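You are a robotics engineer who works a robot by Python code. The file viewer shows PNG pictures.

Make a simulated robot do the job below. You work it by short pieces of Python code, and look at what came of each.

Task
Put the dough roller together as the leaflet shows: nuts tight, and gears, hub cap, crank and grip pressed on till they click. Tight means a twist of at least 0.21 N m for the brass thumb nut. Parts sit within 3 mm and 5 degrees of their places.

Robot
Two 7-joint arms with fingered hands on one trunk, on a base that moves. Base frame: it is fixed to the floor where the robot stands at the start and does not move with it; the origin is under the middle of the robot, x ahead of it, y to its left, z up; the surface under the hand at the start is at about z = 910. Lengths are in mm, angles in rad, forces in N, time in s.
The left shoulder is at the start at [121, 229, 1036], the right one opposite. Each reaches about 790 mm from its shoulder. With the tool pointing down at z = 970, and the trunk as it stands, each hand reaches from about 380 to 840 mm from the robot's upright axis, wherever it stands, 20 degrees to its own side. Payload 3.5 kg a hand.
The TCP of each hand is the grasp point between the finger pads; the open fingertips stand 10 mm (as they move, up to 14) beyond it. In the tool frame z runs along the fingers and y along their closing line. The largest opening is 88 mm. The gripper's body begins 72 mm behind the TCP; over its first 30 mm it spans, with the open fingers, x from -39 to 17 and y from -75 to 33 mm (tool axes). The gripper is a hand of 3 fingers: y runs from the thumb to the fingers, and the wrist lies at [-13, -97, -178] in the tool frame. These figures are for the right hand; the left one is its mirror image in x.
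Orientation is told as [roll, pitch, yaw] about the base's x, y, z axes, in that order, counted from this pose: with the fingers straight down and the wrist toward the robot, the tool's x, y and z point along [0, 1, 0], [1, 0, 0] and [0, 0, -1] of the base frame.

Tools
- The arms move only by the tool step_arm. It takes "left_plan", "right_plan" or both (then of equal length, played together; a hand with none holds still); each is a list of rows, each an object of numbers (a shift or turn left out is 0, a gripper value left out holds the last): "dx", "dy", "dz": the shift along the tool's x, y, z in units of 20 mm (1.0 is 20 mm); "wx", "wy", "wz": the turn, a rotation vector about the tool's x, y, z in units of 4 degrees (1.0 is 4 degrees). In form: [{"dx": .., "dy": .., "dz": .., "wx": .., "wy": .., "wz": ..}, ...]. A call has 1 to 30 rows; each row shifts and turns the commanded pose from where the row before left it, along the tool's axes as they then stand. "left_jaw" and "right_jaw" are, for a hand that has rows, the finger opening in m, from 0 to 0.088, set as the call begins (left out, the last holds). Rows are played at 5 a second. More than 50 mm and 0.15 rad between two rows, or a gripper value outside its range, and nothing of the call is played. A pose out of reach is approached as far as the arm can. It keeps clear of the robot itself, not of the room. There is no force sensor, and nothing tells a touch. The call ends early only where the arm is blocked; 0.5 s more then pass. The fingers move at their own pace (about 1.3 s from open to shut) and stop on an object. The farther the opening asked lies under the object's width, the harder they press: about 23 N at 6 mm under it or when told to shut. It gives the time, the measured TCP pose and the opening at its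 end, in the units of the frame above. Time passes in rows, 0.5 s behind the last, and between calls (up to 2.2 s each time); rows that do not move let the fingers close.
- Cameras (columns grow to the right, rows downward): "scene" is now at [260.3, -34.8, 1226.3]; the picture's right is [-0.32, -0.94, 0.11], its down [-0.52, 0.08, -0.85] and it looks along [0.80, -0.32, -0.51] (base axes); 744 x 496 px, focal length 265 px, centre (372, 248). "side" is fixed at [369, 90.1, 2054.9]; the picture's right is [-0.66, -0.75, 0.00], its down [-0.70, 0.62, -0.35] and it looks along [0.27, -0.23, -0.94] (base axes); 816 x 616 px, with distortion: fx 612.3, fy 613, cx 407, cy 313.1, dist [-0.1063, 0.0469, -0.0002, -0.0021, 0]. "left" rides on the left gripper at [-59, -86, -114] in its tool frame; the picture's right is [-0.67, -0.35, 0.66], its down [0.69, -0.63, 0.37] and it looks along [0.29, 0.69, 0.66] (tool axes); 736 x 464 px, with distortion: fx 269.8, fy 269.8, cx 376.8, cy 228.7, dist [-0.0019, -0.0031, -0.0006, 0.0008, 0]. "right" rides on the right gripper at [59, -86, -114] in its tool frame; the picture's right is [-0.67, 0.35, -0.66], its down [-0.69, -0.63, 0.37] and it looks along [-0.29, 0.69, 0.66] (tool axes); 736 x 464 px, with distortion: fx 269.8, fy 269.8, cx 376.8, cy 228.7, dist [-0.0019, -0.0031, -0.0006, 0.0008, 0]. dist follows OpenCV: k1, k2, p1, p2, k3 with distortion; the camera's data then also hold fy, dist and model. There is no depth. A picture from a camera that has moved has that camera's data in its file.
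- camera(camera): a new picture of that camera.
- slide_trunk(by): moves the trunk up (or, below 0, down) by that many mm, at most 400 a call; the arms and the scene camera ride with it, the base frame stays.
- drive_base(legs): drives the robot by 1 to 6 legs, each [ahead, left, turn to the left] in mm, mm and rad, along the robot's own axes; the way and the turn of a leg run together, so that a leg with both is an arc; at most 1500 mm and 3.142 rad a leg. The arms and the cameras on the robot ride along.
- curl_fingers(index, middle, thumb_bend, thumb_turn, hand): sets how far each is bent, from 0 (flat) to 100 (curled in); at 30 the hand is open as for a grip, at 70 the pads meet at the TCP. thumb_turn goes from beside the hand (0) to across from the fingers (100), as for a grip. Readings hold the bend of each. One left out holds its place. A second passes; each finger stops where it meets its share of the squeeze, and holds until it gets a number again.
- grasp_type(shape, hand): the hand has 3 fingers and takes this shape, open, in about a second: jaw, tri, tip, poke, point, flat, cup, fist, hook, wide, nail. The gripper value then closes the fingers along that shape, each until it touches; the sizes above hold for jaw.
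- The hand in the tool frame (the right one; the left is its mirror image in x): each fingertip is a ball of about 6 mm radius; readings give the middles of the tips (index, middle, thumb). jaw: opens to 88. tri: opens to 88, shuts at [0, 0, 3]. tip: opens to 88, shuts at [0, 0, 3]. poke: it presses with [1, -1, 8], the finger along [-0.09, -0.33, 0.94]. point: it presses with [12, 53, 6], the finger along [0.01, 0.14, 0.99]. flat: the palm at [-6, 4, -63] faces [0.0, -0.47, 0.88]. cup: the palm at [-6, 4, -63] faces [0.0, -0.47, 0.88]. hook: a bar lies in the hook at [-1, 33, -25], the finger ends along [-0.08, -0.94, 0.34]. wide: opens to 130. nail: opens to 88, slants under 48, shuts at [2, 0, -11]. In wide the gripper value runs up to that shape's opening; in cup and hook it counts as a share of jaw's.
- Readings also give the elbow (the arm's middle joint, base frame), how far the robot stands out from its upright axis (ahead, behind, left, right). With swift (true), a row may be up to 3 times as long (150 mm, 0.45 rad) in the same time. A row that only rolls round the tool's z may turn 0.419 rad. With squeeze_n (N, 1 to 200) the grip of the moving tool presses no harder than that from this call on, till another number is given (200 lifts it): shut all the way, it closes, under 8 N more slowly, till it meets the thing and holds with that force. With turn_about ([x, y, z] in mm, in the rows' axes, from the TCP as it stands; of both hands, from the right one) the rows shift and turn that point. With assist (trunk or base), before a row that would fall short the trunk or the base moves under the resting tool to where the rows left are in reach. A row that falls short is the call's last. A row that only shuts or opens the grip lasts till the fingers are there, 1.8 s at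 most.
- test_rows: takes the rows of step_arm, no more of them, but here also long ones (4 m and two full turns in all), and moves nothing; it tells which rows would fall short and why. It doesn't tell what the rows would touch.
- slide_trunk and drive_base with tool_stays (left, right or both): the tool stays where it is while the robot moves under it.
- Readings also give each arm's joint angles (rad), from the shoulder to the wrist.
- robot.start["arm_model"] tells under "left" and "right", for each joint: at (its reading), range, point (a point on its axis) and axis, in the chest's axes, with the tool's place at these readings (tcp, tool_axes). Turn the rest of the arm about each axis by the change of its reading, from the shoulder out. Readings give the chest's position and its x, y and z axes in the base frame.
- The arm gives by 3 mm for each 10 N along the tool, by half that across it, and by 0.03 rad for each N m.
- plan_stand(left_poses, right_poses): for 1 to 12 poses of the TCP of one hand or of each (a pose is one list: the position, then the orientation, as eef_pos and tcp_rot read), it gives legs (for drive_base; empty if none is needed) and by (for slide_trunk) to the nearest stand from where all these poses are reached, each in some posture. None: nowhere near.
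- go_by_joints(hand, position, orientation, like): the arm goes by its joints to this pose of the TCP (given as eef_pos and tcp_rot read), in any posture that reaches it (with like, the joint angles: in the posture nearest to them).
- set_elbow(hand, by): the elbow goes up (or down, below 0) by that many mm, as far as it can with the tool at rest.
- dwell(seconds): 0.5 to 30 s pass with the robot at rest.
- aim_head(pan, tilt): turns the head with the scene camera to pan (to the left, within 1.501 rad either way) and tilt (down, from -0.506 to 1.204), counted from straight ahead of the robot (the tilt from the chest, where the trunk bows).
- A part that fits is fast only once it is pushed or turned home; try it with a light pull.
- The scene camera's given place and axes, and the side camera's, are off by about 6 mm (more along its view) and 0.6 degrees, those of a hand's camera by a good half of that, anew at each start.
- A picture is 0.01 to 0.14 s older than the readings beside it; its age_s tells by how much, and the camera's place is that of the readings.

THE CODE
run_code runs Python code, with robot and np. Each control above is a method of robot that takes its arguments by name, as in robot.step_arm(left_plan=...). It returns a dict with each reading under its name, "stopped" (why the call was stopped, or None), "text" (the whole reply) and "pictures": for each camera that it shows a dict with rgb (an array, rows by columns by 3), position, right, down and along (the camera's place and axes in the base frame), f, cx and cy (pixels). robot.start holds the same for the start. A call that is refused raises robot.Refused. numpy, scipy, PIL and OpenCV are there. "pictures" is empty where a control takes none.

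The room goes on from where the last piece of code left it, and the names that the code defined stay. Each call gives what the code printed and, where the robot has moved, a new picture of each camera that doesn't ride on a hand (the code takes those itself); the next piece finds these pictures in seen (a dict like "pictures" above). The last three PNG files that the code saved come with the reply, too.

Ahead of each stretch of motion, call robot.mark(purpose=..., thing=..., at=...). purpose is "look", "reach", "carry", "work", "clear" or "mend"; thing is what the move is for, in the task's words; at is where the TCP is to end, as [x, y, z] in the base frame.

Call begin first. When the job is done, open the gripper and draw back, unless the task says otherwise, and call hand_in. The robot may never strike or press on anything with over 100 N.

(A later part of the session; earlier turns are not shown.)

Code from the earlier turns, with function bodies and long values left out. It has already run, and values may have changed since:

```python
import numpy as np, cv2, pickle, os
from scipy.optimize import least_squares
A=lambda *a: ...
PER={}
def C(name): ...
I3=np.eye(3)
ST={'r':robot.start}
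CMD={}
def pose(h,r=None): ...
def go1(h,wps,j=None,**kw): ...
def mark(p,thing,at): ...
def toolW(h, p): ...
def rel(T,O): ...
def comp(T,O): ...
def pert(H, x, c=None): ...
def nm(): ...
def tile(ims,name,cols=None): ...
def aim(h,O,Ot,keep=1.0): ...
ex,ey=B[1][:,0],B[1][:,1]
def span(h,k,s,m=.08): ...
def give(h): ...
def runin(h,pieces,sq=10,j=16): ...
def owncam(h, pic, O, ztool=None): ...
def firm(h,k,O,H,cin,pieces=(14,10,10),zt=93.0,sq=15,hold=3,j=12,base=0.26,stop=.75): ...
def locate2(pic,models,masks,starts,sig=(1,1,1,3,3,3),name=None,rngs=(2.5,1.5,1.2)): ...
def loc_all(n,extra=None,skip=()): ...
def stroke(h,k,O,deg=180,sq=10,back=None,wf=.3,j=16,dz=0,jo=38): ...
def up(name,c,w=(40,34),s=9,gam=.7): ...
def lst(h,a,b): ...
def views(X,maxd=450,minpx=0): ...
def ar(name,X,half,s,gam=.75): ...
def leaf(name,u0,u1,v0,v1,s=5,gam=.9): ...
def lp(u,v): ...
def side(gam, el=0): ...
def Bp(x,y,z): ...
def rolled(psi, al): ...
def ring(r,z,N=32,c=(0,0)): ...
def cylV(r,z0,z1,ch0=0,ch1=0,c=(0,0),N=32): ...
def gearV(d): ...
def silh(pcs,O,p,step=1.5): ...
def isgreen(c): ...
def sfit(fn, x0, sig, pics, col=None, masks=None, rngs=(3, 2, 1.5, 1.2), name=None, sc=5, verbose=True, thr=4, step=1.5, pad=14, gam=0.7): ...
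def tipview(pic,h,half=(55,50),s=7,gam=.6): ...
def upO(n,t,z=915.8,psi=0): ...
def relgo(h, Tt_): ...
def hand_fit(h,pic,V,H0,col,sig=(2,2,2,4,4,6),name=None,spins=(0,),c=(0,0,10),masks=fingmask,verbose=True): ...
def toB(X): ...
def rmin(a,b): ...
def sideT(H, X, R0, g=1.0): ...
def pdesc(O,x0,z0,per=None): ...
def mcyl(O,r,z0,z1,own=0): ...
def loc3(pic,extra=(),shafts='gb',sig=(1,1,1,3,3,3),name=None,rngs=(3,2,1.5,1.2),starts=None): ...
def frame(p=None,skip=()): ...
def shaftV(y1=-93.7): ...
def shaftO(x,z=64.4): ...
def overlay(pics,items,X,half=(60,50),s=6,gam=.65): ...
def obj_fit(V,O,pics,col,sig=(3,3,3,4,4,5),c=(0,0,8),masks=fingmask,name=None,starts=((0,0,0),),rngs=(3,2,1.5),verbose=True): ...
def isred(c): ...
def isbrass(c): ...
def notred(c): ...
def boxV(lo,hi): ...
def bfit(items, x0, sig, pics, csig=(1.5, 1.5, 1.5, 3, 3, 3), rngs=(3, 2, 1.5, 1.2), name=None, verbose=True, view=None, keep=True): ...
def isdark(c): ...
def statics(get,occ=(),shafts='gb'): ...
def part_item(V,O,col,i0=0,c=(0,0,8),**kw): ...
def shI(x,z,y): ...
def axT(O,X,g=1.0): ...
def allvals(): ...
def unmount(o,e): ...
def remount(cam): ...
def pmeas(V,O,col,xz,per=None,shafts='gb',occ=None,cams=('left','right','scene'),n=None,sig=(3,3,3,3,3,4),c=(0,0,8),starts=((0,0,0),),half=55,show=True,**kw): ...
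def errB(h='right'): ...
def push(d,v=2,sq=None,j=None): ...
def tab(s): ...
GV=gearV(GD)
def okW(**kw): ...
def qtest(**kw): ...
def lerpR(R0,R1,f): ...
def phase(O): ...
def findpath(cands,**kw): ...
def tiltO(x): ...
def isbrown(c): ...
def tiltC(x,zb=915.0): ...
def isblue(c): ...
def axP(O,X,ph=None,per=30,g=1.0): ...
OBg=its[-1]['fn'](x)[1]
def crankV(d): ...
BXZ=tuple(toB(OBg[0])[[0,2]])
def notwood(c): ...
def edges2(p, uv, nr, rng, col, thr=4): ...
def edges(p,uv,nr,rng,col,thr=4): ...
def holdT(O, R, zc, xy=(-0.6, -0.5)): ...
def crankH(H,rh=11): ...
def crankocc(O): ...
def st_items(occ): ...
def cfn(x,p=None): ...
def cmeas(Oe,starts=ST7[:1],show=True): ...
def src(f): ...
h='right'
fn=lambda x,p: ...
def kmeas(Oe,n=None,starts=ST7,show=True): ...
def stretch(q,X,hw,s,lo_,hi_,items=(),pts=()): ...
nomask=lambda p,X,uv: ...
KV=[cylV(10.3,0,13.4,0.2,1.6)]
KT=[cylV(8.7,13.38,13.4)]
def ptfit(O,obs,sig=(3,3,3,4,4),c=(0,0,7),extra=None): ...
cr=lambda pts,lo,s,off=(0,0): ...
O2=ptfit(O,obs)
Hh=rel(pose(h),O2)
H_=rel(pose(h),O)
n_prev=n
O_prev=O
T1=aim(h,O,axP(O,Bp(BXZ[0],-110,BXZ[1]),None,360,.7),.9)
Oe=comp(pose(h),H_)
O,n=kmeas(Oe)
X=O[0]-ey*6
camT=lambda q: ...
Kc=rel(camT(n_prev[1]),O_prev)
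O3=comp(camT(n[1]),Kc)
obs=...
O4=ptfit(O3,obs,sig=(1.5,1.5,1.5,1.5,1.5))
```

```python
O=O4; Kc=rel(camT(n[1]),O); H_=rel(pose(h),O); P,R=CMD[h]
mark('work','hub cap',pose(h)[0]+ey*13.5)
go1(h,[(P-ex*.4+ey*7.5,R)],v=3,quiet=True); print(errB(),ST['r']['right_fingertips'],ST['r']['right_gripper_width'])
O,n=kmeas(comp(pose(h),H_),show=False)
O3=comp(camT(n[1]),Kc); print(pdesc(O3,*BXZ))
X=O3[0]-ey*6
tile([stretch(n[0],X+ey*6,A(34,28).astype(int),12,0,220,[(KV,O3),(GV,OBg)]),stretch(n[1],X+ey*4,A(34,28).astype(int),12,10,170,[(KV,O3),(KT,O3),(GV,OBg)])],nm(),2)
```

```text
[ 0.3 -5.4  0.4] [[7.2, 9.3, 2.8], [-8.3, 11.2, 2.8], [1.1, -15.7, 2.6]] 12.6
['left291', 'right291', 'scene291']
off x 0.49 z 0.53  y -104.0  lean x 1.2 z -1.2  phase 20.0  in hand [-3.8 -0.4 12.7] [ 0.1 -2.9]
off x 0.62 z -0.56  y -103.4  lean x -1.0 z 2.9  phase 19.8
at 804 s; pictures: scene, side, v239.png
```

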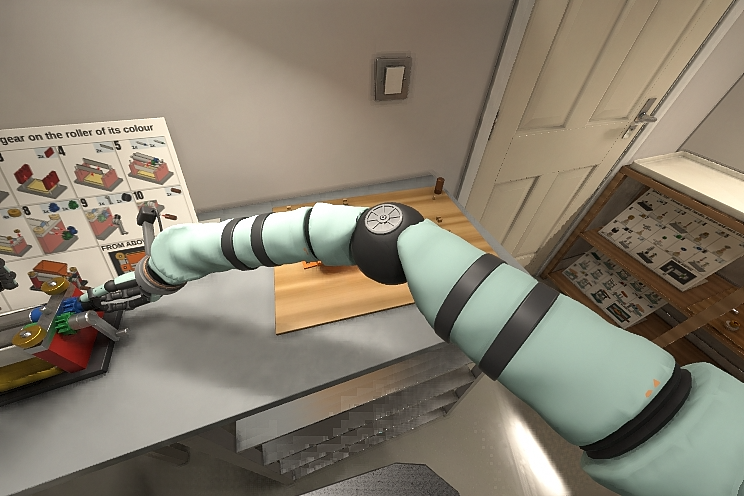

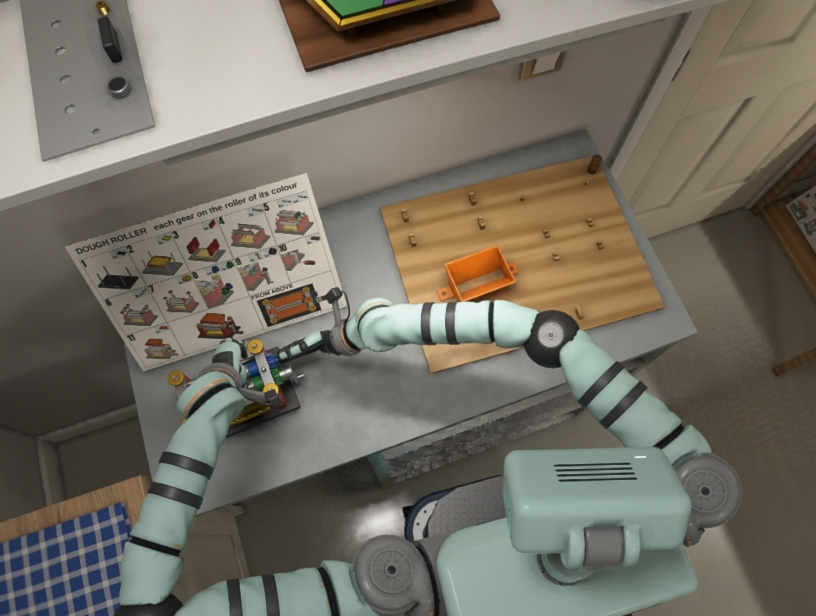

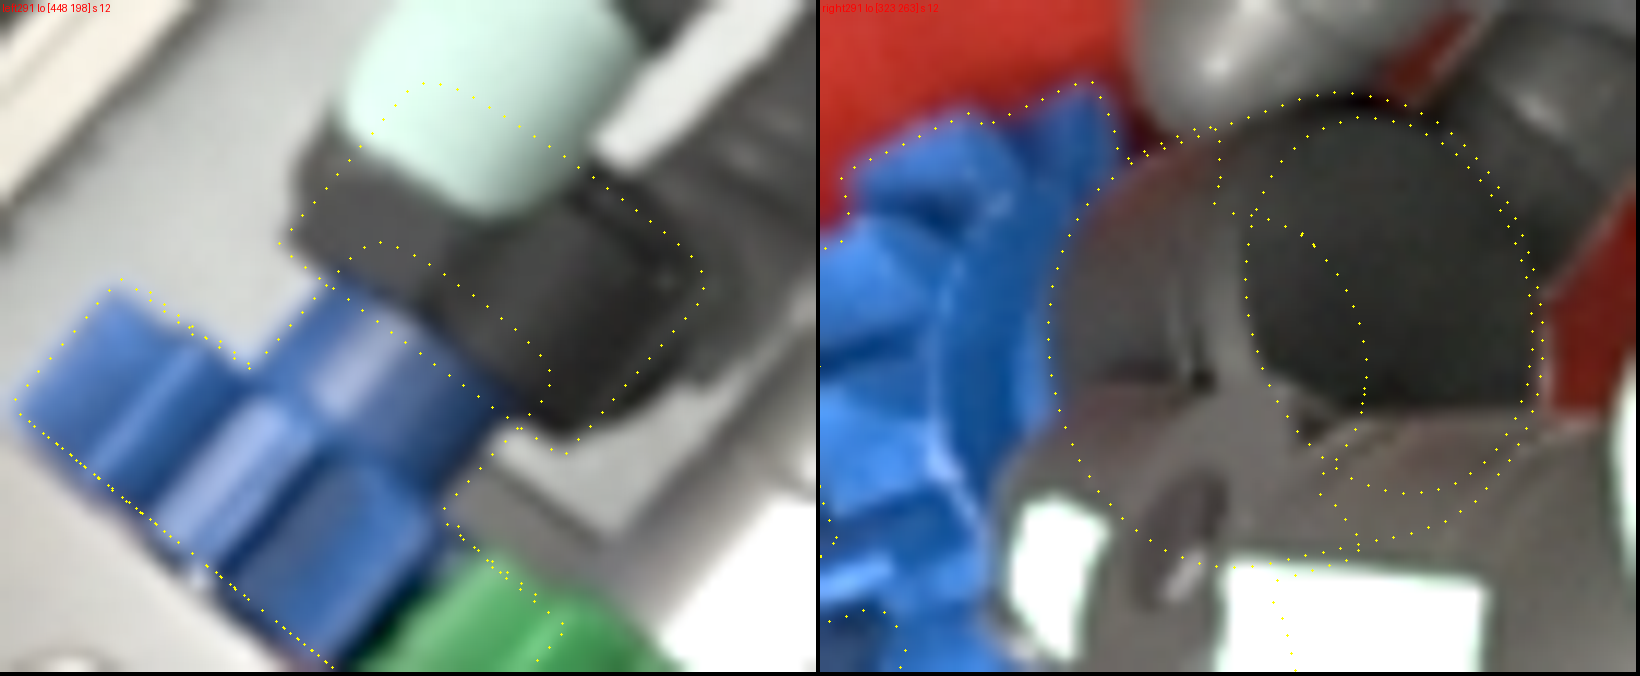

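```python
H_=rel(pose(h),O); P,R=CMD[h]
go1(h,[(P-ex*.4+ey*6.5,R),(P-ex*.4+ey*12.2,R)],v=3.5,sq=16,quiet=True); print(errB(),ST['r']['right_fingertips'],ST['r']['right_gripper_width'],toB(CMD[h][0]).round(1))
Oe=(Bp(BXZ[0],-97.6,BXZ[1]),axP(O,O[0])[1])
O,n=kmeas(Oe,show=False)
O3=comp(camT(n[1]),Kc); print(pdesc(O3,*BXZ))
X=O[0]-ey*6
tile([stretch(n[0],X+ey*6,A(34,28).astype(int),12,0,220,[(KV,O),(GV,OBg)]),stretch(n[1],X+ey*4,A(34,28).astype(int),12,10,170,[(KV,O),(KT,O),(GV,OBg)])],nm(),2)
```

```text
[ 1.9 -9.1  1.4] [[6.2, 8.4, 2.3], [-9.8, 11.1, 3.4], [1.4, -14.6, 1.7]] 12.1 [ 18.8 -99.   65.8]
['left292', 'right292', 'scene292']
off x 0.33 z 0.03  y -97.9  lean x -0.2 z 1.6  phase 19.9  in hand [-5.7  0.6 10.3] [0.4 0. ]
off x 0.61 z -0.44  y -95.2  lean x -1.0 z 3.0  phase 19.8
at 805 s; pictures: scene, side, v240.png
```

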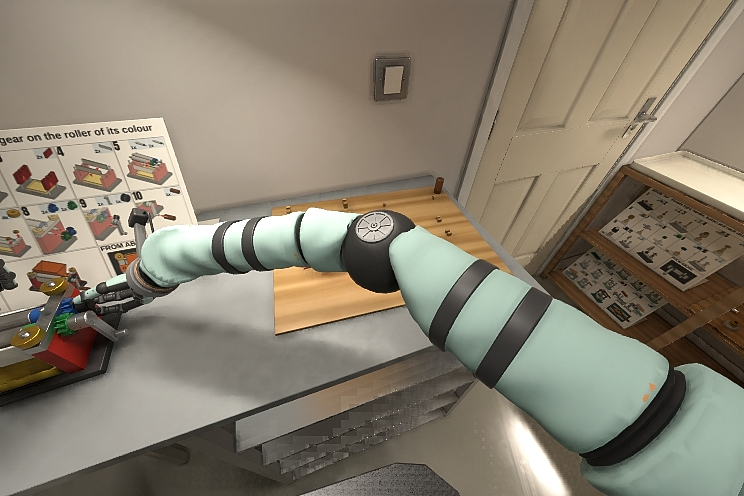

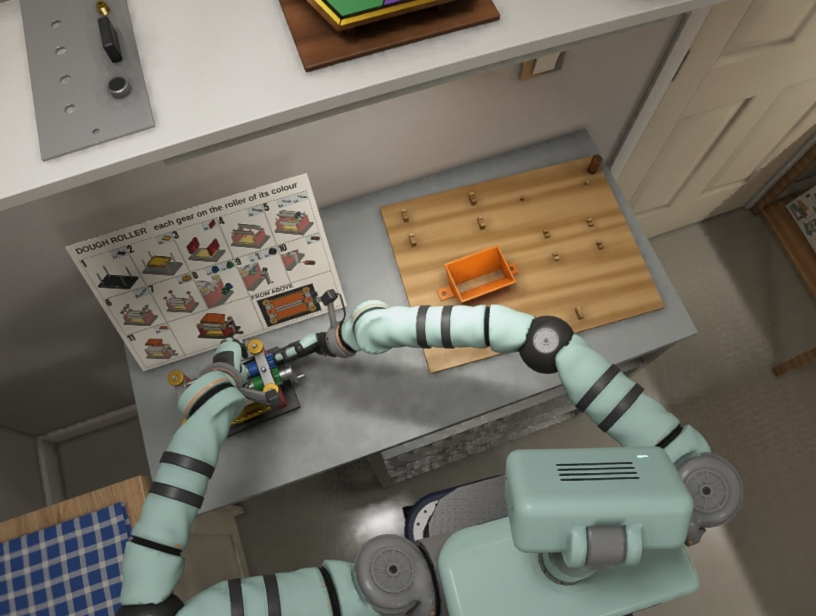

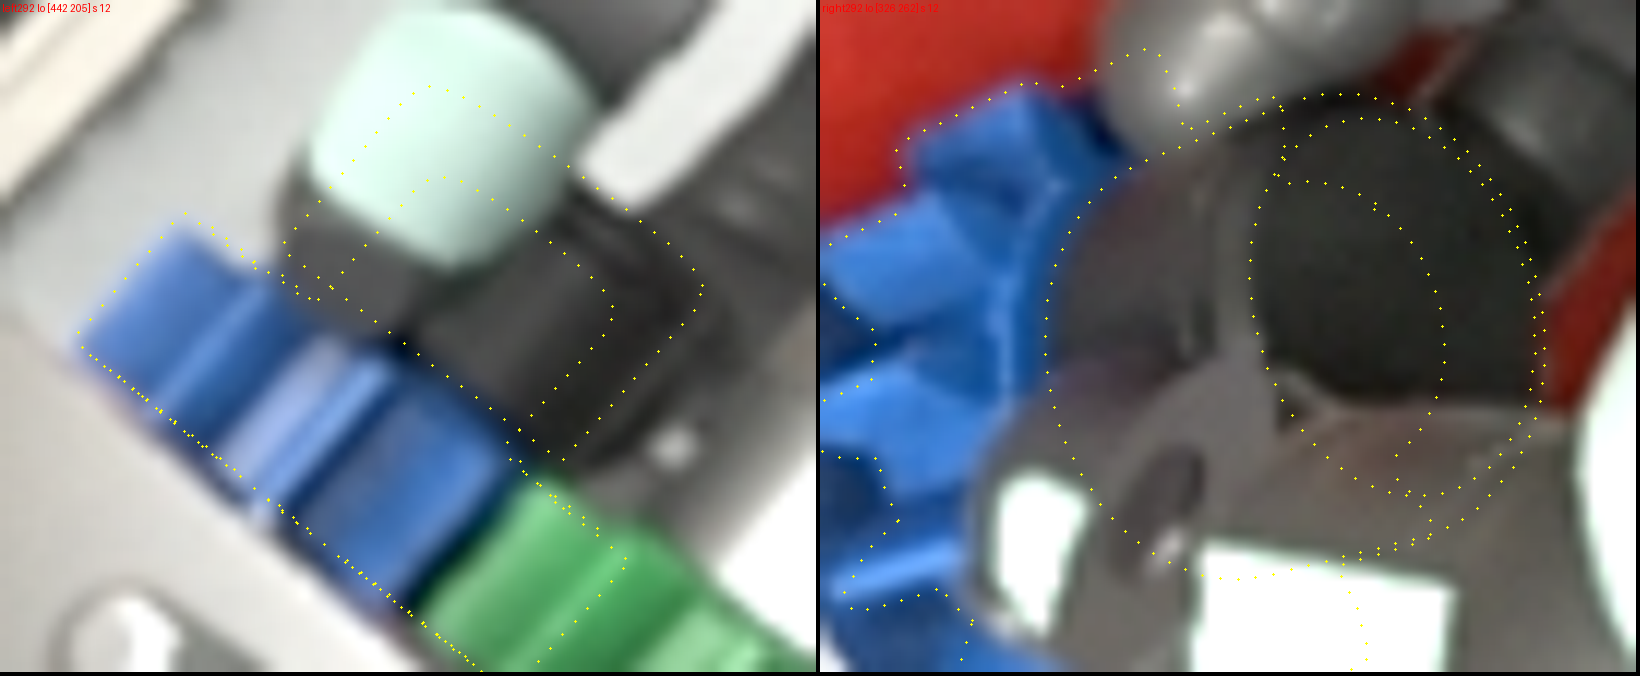

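```python
push(1.5,v=4,sq=17)
push(-9.5,v=8,sq=17)
O,n=kmeas(Oe,show=False)
O3=comp(camT(n[1]),Kc); print(pdesc(O3,*BXZ))
X=O[0]-ey*6
tile([stretch(n[0],X+ey*6,A(34,28).astype(int),12,0,220,[(KV,O),(GV,OBg)]),stretch(n[1],X+ey*4,A(34,28).astype(int),12,10,170,[(KV,O),(KT,O),(GV,OBg)])],nm(),2)
```

```text
push 1.5 cmd y -97.5 tcp y -106.8 err [ 0.6 -9.2  1.4] [[7.3, 8.2, 3.3], [-10.6, 11.2, 3.6], [0.7, -12.9, 1.8]] 12.2
push -9.5 cmd y -107.0 tcp y -110.2 err [ 1.5 -3.1  0.9] [[8.1, 8.0, 3.1], [-5.4, 12.9, 3.9], [-1.0, -12.6, 1.2]] 10.7
['left293', 'right293', 'scene293']
off x -0.42 z 0.18  y -99.4  lean x -2.0 z -5.1  phase 19.8  in hand [-5.7 -0.1 10.9] [ 4.4 -5.5]
off x 0.35 z 0.62  y -98.7  lean x -1.0 z 2.9  phase 19.8
at 807 s; pictures: scene, side, v241.png
```

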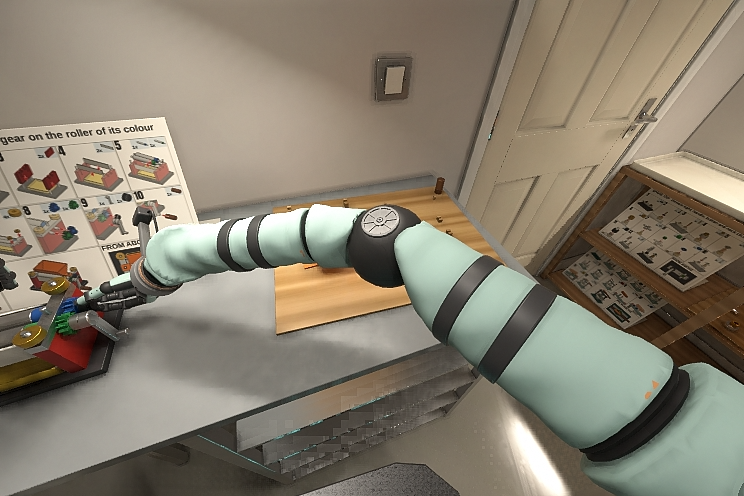

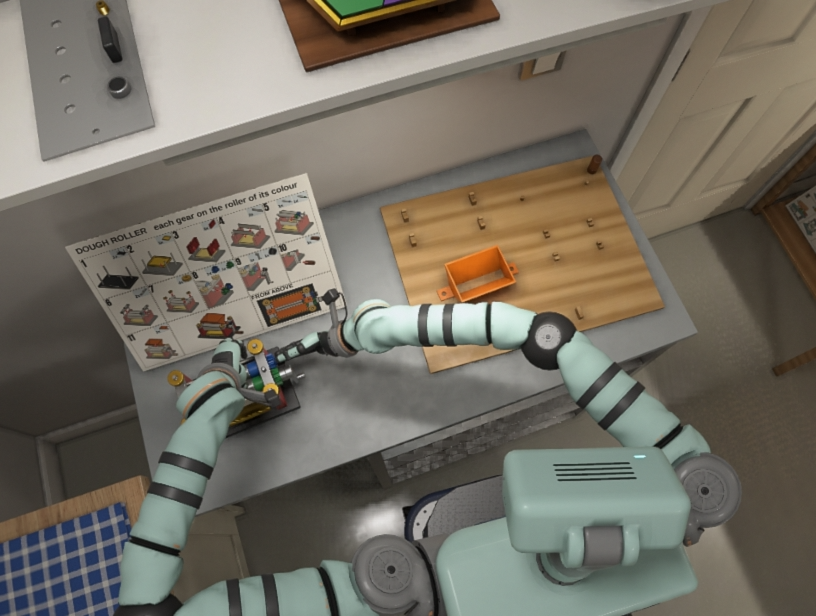

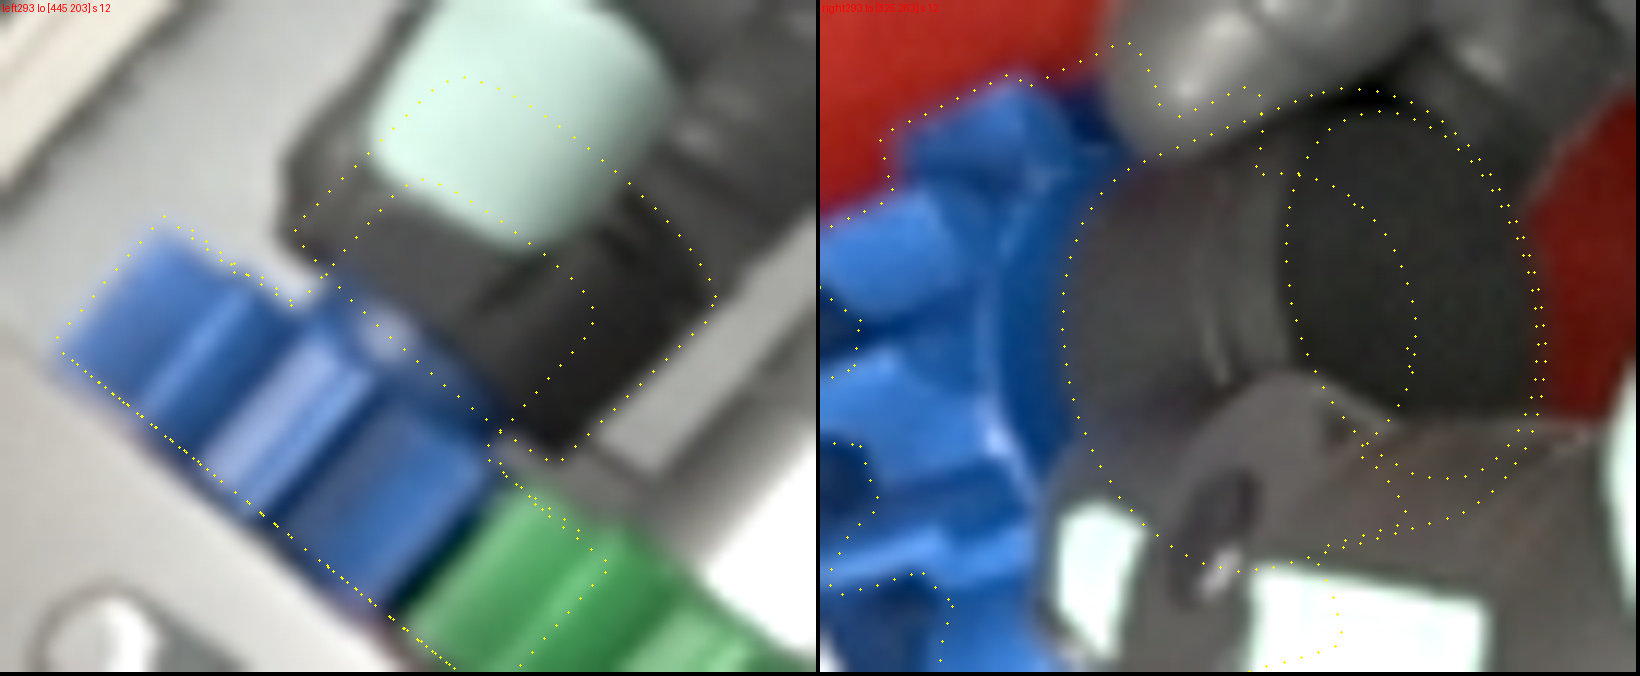

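```python
P,R=CMD[h]
mark('mend','hub cap',pose(h)[0]-ey*1.5)
go1(h,[(P-ex*.6-ey*.3,R)],22,v=2,sq=10,quiet=True,hold=2); print(errB(),ST['r']['right_fingertips'],ST['r']['right_gripper_width'])
Oe=(Bp(BXZ[0],-99.5,BXZ[1]),np.c_[ex,np.cross(-ey,ex),-ey])
O,n=kmeas(Oe,show=False)
Hc=rel(toolW(h,dict(C(n[1]))),O)
sv=PER[n[1]].copy(); Kn=rel(camT(n[1]),O); PER[n[1]]=np.zeros(6); Hc=rel(toolW(h,C(n[1])),comp(camT(n[1]),Kn)); PER[n[1]]=sv
print('in hand by camera',Hc[0].round(1))
X=O[0]-ey*6
tile([stretch(n[0],X+ey*6,A(34,28).astype(int),12,0,220,[(KV,O),(GV,OBg)]),stretch(n[1],X+ey*4,A(34,28).astype(int),12,10,170,[(KV,O),(KT,O),(GV,OBg)])],nm(),2)
```

```text
[ 0.1 -3.2  1.6] [[6.6, 15.8, 3.4], [-6.8, 18.1, 2.9], [-0.6, -18.5, 2.0]] 23.5
['left294', 'right294', 'scene294']
off x 0.24 z -0.24  y -100.0  lean x 0.9 z 1.4  phase -0.0  in hand [-3.6  1.8 10.6] [-0.4 -0.4]
in hand by camera [-3.7 -0.5 11.8]
at 809 s; pictures: scene, side, v242.png
```

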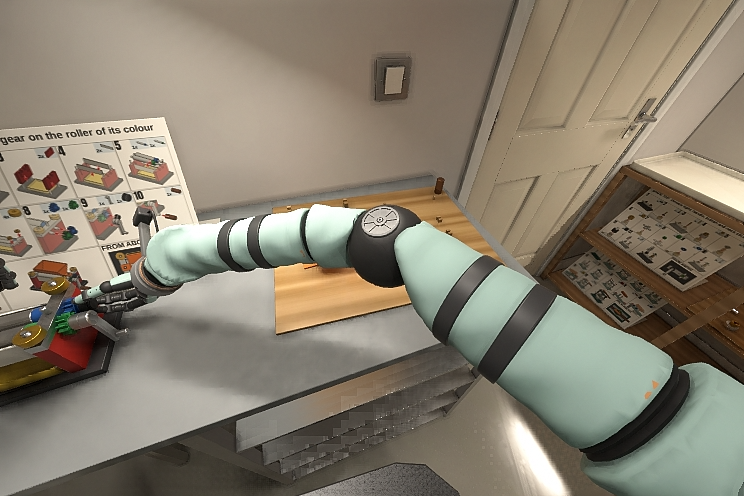

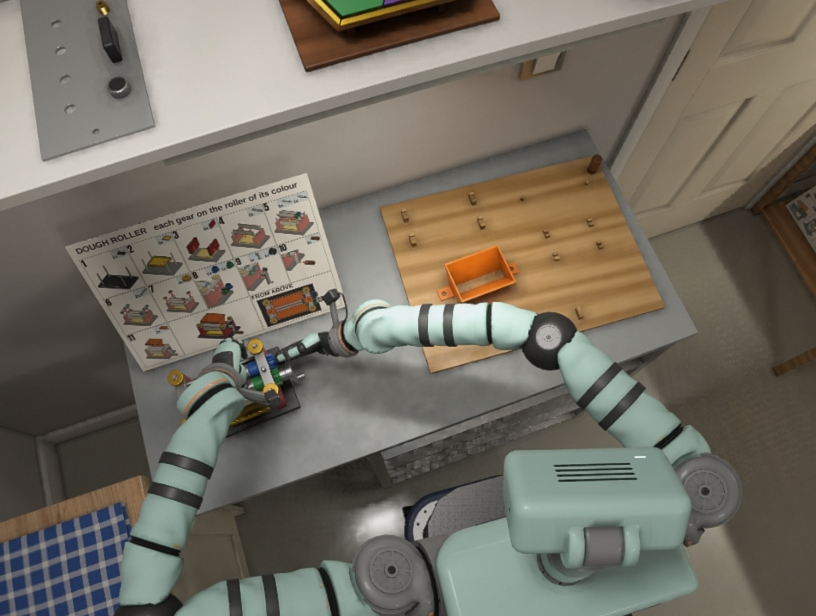

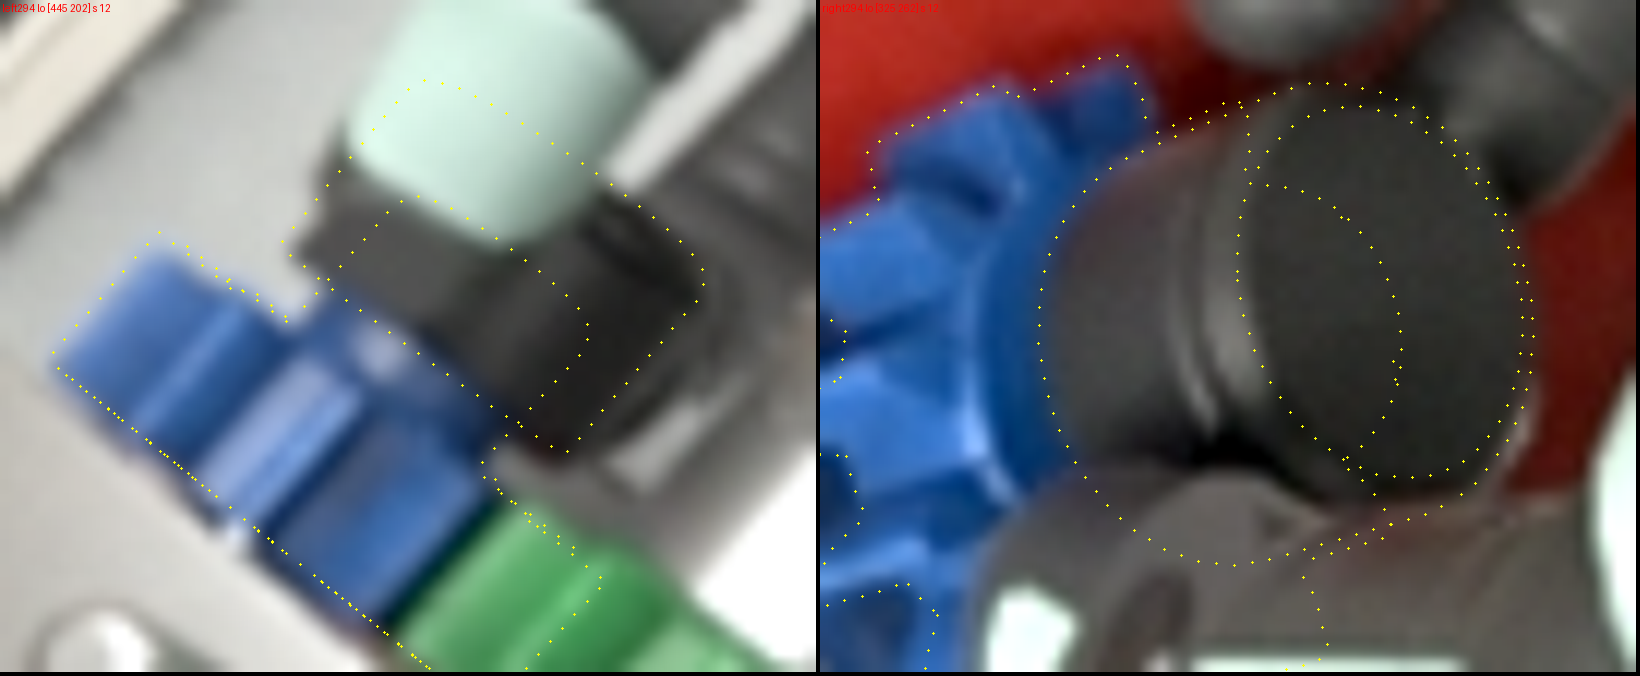

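```python
def inhand(q,O):
    sv=PER[q].copy(); Kn=rel(camT(q),O); PER[q]=np.zeros(6); Hc=rel(toolW(h,C(q)),comp(camT(q),Kn)); PER[q]=sv; return Hc
def kshow(O,n):
    X=O[0]-ey*6
    tile([stretch(n[0],X+ey*6,A(34,28).astype(int),12,0,220,[(KV,O),(GV,OBg)]),stretch(n[1],X+ey*4,A(34,28).astype(int),12,10,170,[(KV,O),(KT,O),(GV,OBg)])],nm(),2)
P,R=CMD[h]
go1(h,[(P+R@A(-2.4,-.8,-1.6),R)],v=4,quiet=True)
go1(h,[CMD[h]],0,sq=10,quiet=True,hold=2); print(errB(),ST['r']['right_fingertips'],ST['r']['right_gripper_width'])
O,n=kmeas((O[0],Oe[1]),show=False); print(inhand(n[1],O)[0].round(1)); kshow(O,n)
```

```text
[-0.  -3.6  1. ] [[6.6, 13.2, 3.3], [-6.6, 12.1, 2.8], [-1.1, -13.8, 1.8]] 16.9
['left295', 'right295', 'scene295']
off x -0.21 z -1.08  y -99.5  lean x 0.5 z 3.9  phase -0.0  in hand [-1.6  2.7 13.2] [-0.9  2.1]
[-0.8  1.4 14.2]
at 811 s; pictures: scene, side, v243.png
```

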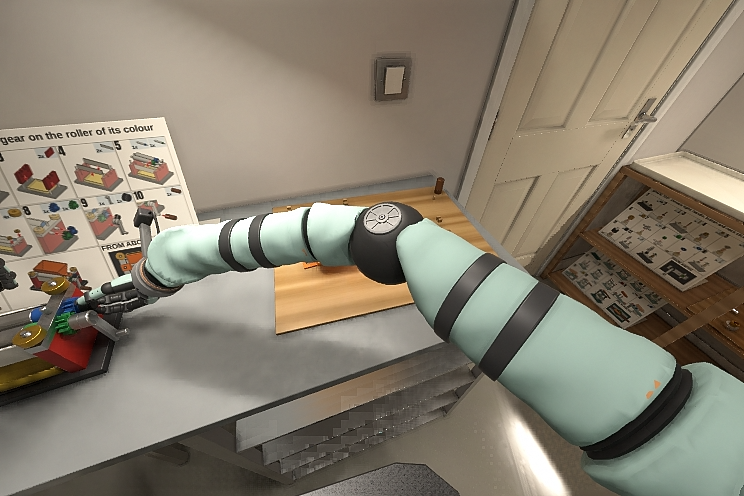

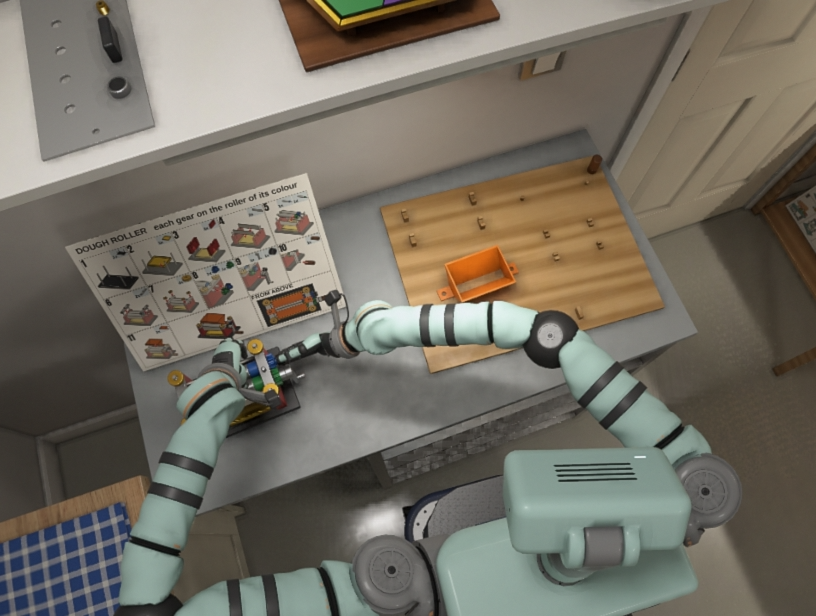

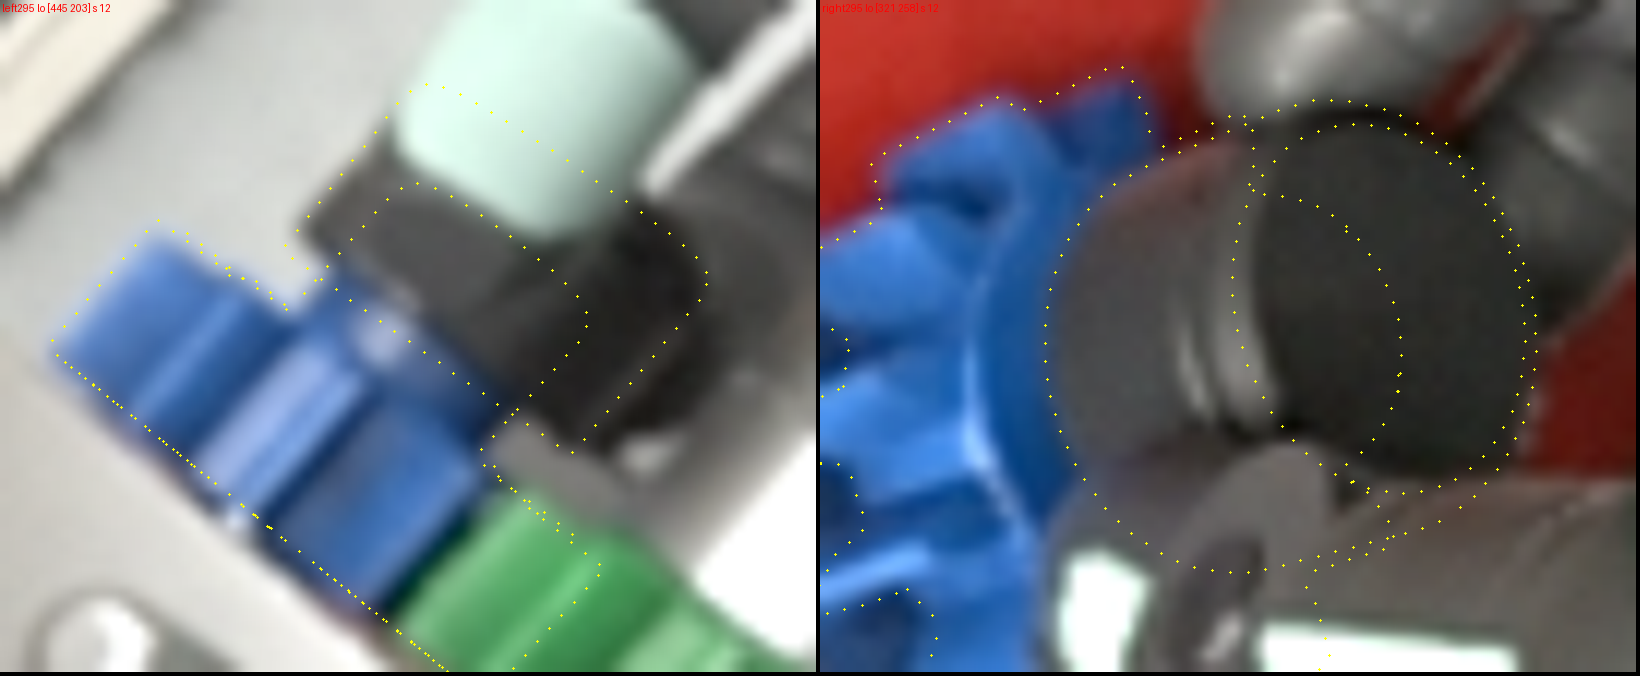

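```python
Ocap0=(Bp(BXZ[0],-100.2,BXZ[1]),Oe[1]); H_=rel(pose(h),Ocap0); Kc=rel(camT(n[1]),Ocap0)
push(-9,v=4)
O,n=kmeas(comp(pose(h),H_),show=False); print(inhand(n[1],O)[0].round(1)); O3=comp(camT(n[1]),Kc); print(pdesc(O3,*BXZ)); kshow(O3,n)
```

```text
push -9 cmd y -118.0 tcp y -121.9 err [-0.1 -3.9  0.5] [[6.6, 13.2, 3.3], [-6.6, 12.1, 2.8], [-1.1, -13.8, 1.8]] 15.3
['left296', 'right296', 'scene296']
off x 0.02 z -0.14  y -110.1  lean x 0.0 z -1.9  phase 0.0  in hand [-0.9  1.5 11.8] [ 1.5 -3.2]
[-1.6 -0.4 14.3]
off x 0.00 z 0.07  y -110.6  lean x 0.0 z 0.0  phase 0.0
at 812 s; pictures: scene, side, v244.png
```

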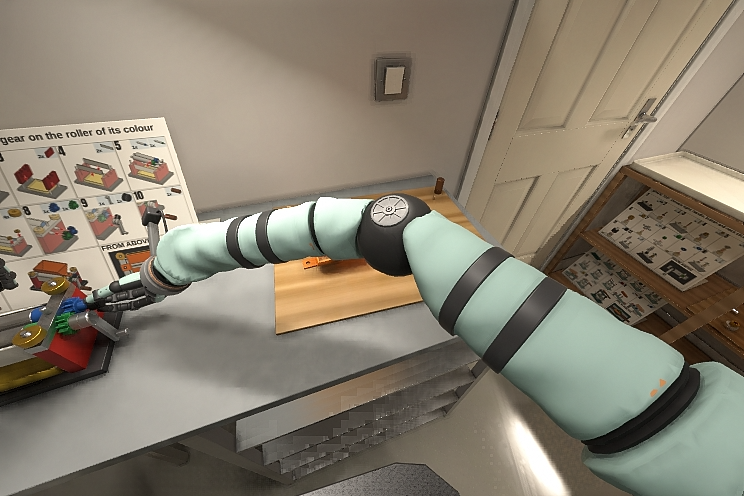

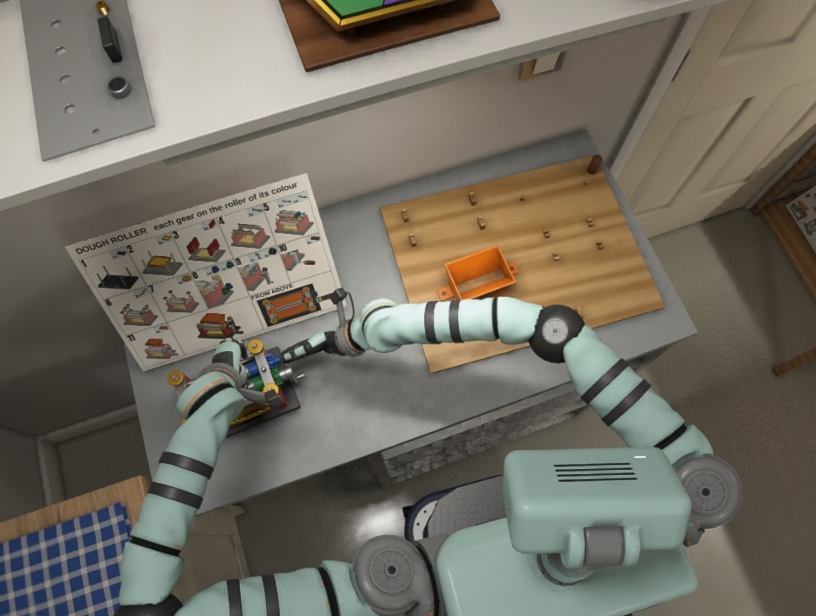

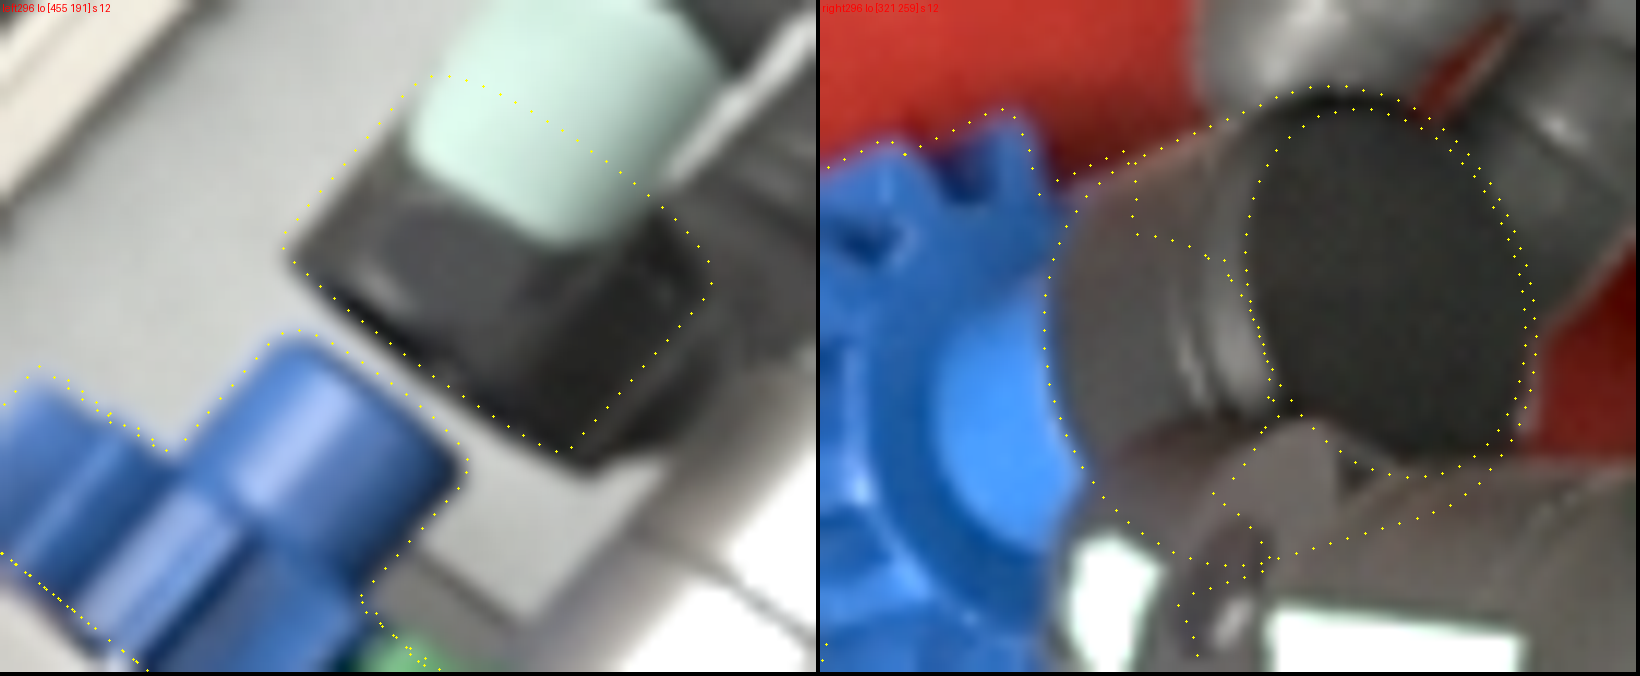

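```python
mark('work','hub cap',pose(h)[0]+ey*13)
Kc=rel(camT(n[1]),O3); P,R=CMD[h]
go1(h,[(P+ey*12,R)],v=4,quiet=True); print(errB(),ST['r']['right_fingertips'],ST['r']['right_gripper_width'])
assert errB()[1]>-6.5
push(8,v=5,sq=18)
O,n=kmeas((Bp(BXZ[0],-97.5,BXZ[1]),Oe[1]),show=False); print(inhand(n[1],O)[0].round(1)); O3=comp(camT(n[1]),Kc); print(pdesc(O3,*BXZ)); kshow(O,n)
```

```text
[-0.7 -3.8  0.9] [[7.9, 11.1, 2.5], [-8.6, 11.3, 3.3], [-1.1, -13.8, 1.8]] 15.7
push 8 cmd y -98.0 tcp y -107.9 err [ 0.4 -9.9  2.2] [[7.0, 11.3, 1.9], [-6.7, 12.1, 3.0], [-1.7, -13.2, 2.2]] 14.4
['left297', 'right297', 'scene297']
off x 0.47 z 0.86  y -97.1  lean x 0.0 z 0.5  phase -0.0  in hand [-1.2  2.1 10.9] [ 0.6 -1. ]
[-0.1  0.6 11.5]
off x 0.57 z -0.39  y -94.1  lean x -0.2 z -0.1  phase 0.0
at 815 s; pictures: scene, side, v245.png
```

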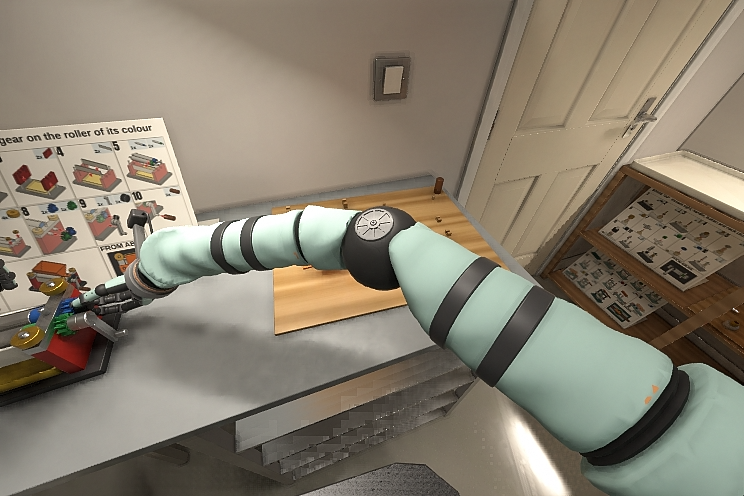

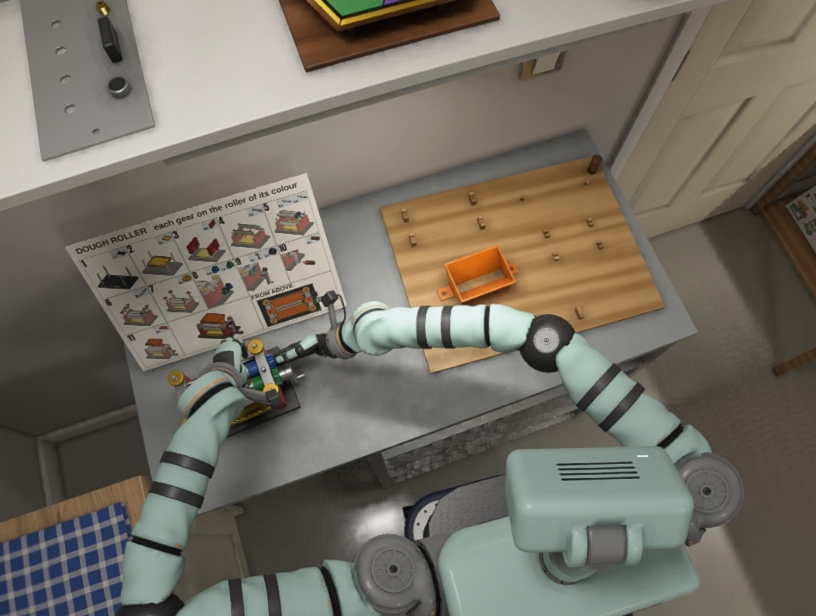

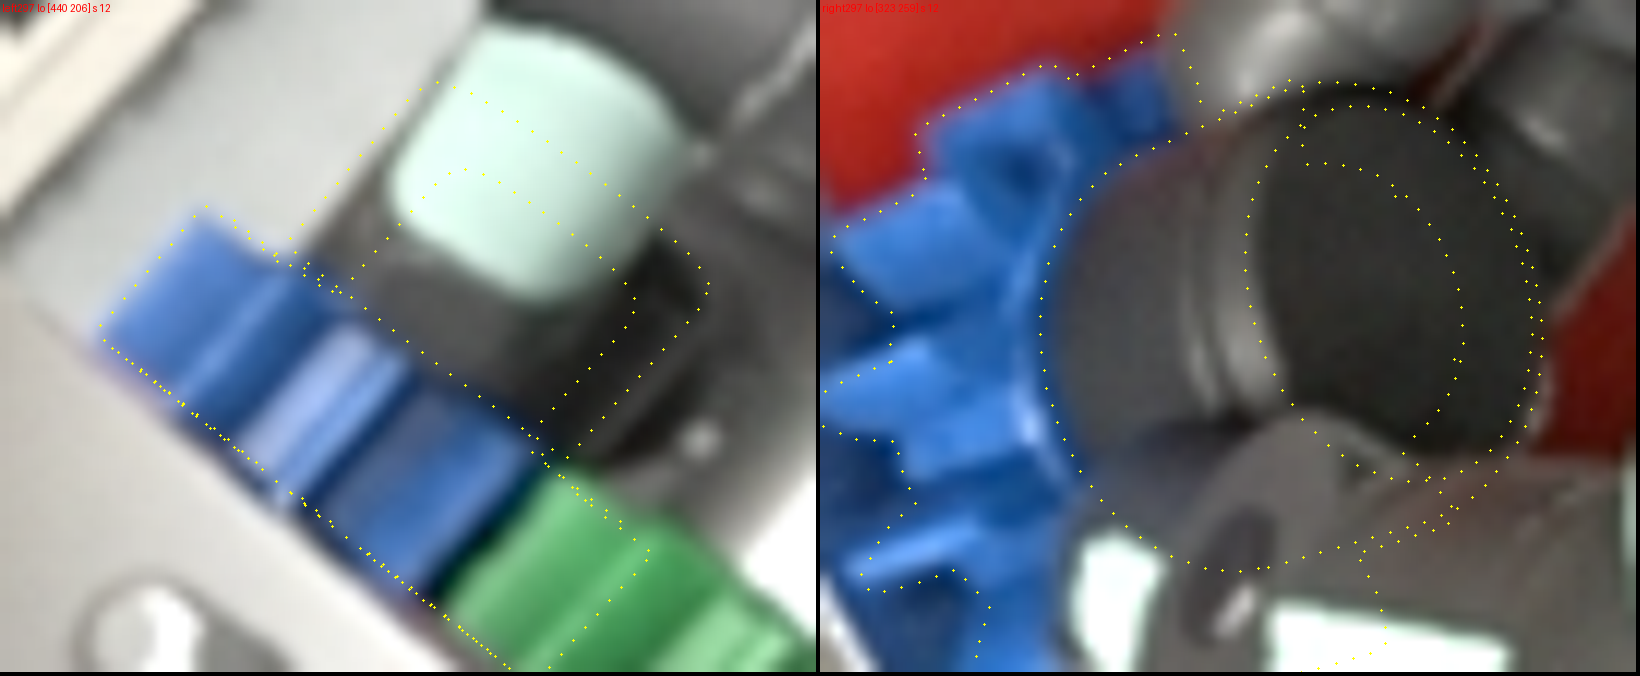

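```python
push(-11,v=8,sq=18)
O,n=kmeas((Bp(BXZ[0],-97.5,BXZ[1]),Oe[1]),show=False); print(inhand(n[1],O)[0].round(1)); O3=comp(camT(n[1]),Kc); print(pdesc(O3,*BXZ)); kshow(O,n)
```

```text
push -11 cmd y -109.0 tcp y -110.3 err [ 0.7 -1.4  0.9] [[7.4, 12.4, 2.9], [-6.7, 12.1, 3.0], [-1.7, -13.2, 2.2]] 13.7
['left298', 'right298', 'scene298']
off x 0.34 z 0.26  y -97.5  lean x -1.9 z -0.6  phase -0.0  in hand [-1.3  1.3 12.9] [ 2.9 -1.3]
[ 0.4 -0.9 13.8]
off x 0.19 z -0.08  y -97.2  lean x -0.1 z 0.0  phase -0.0
at 816 s; pictures: scene, side, v246.png
```

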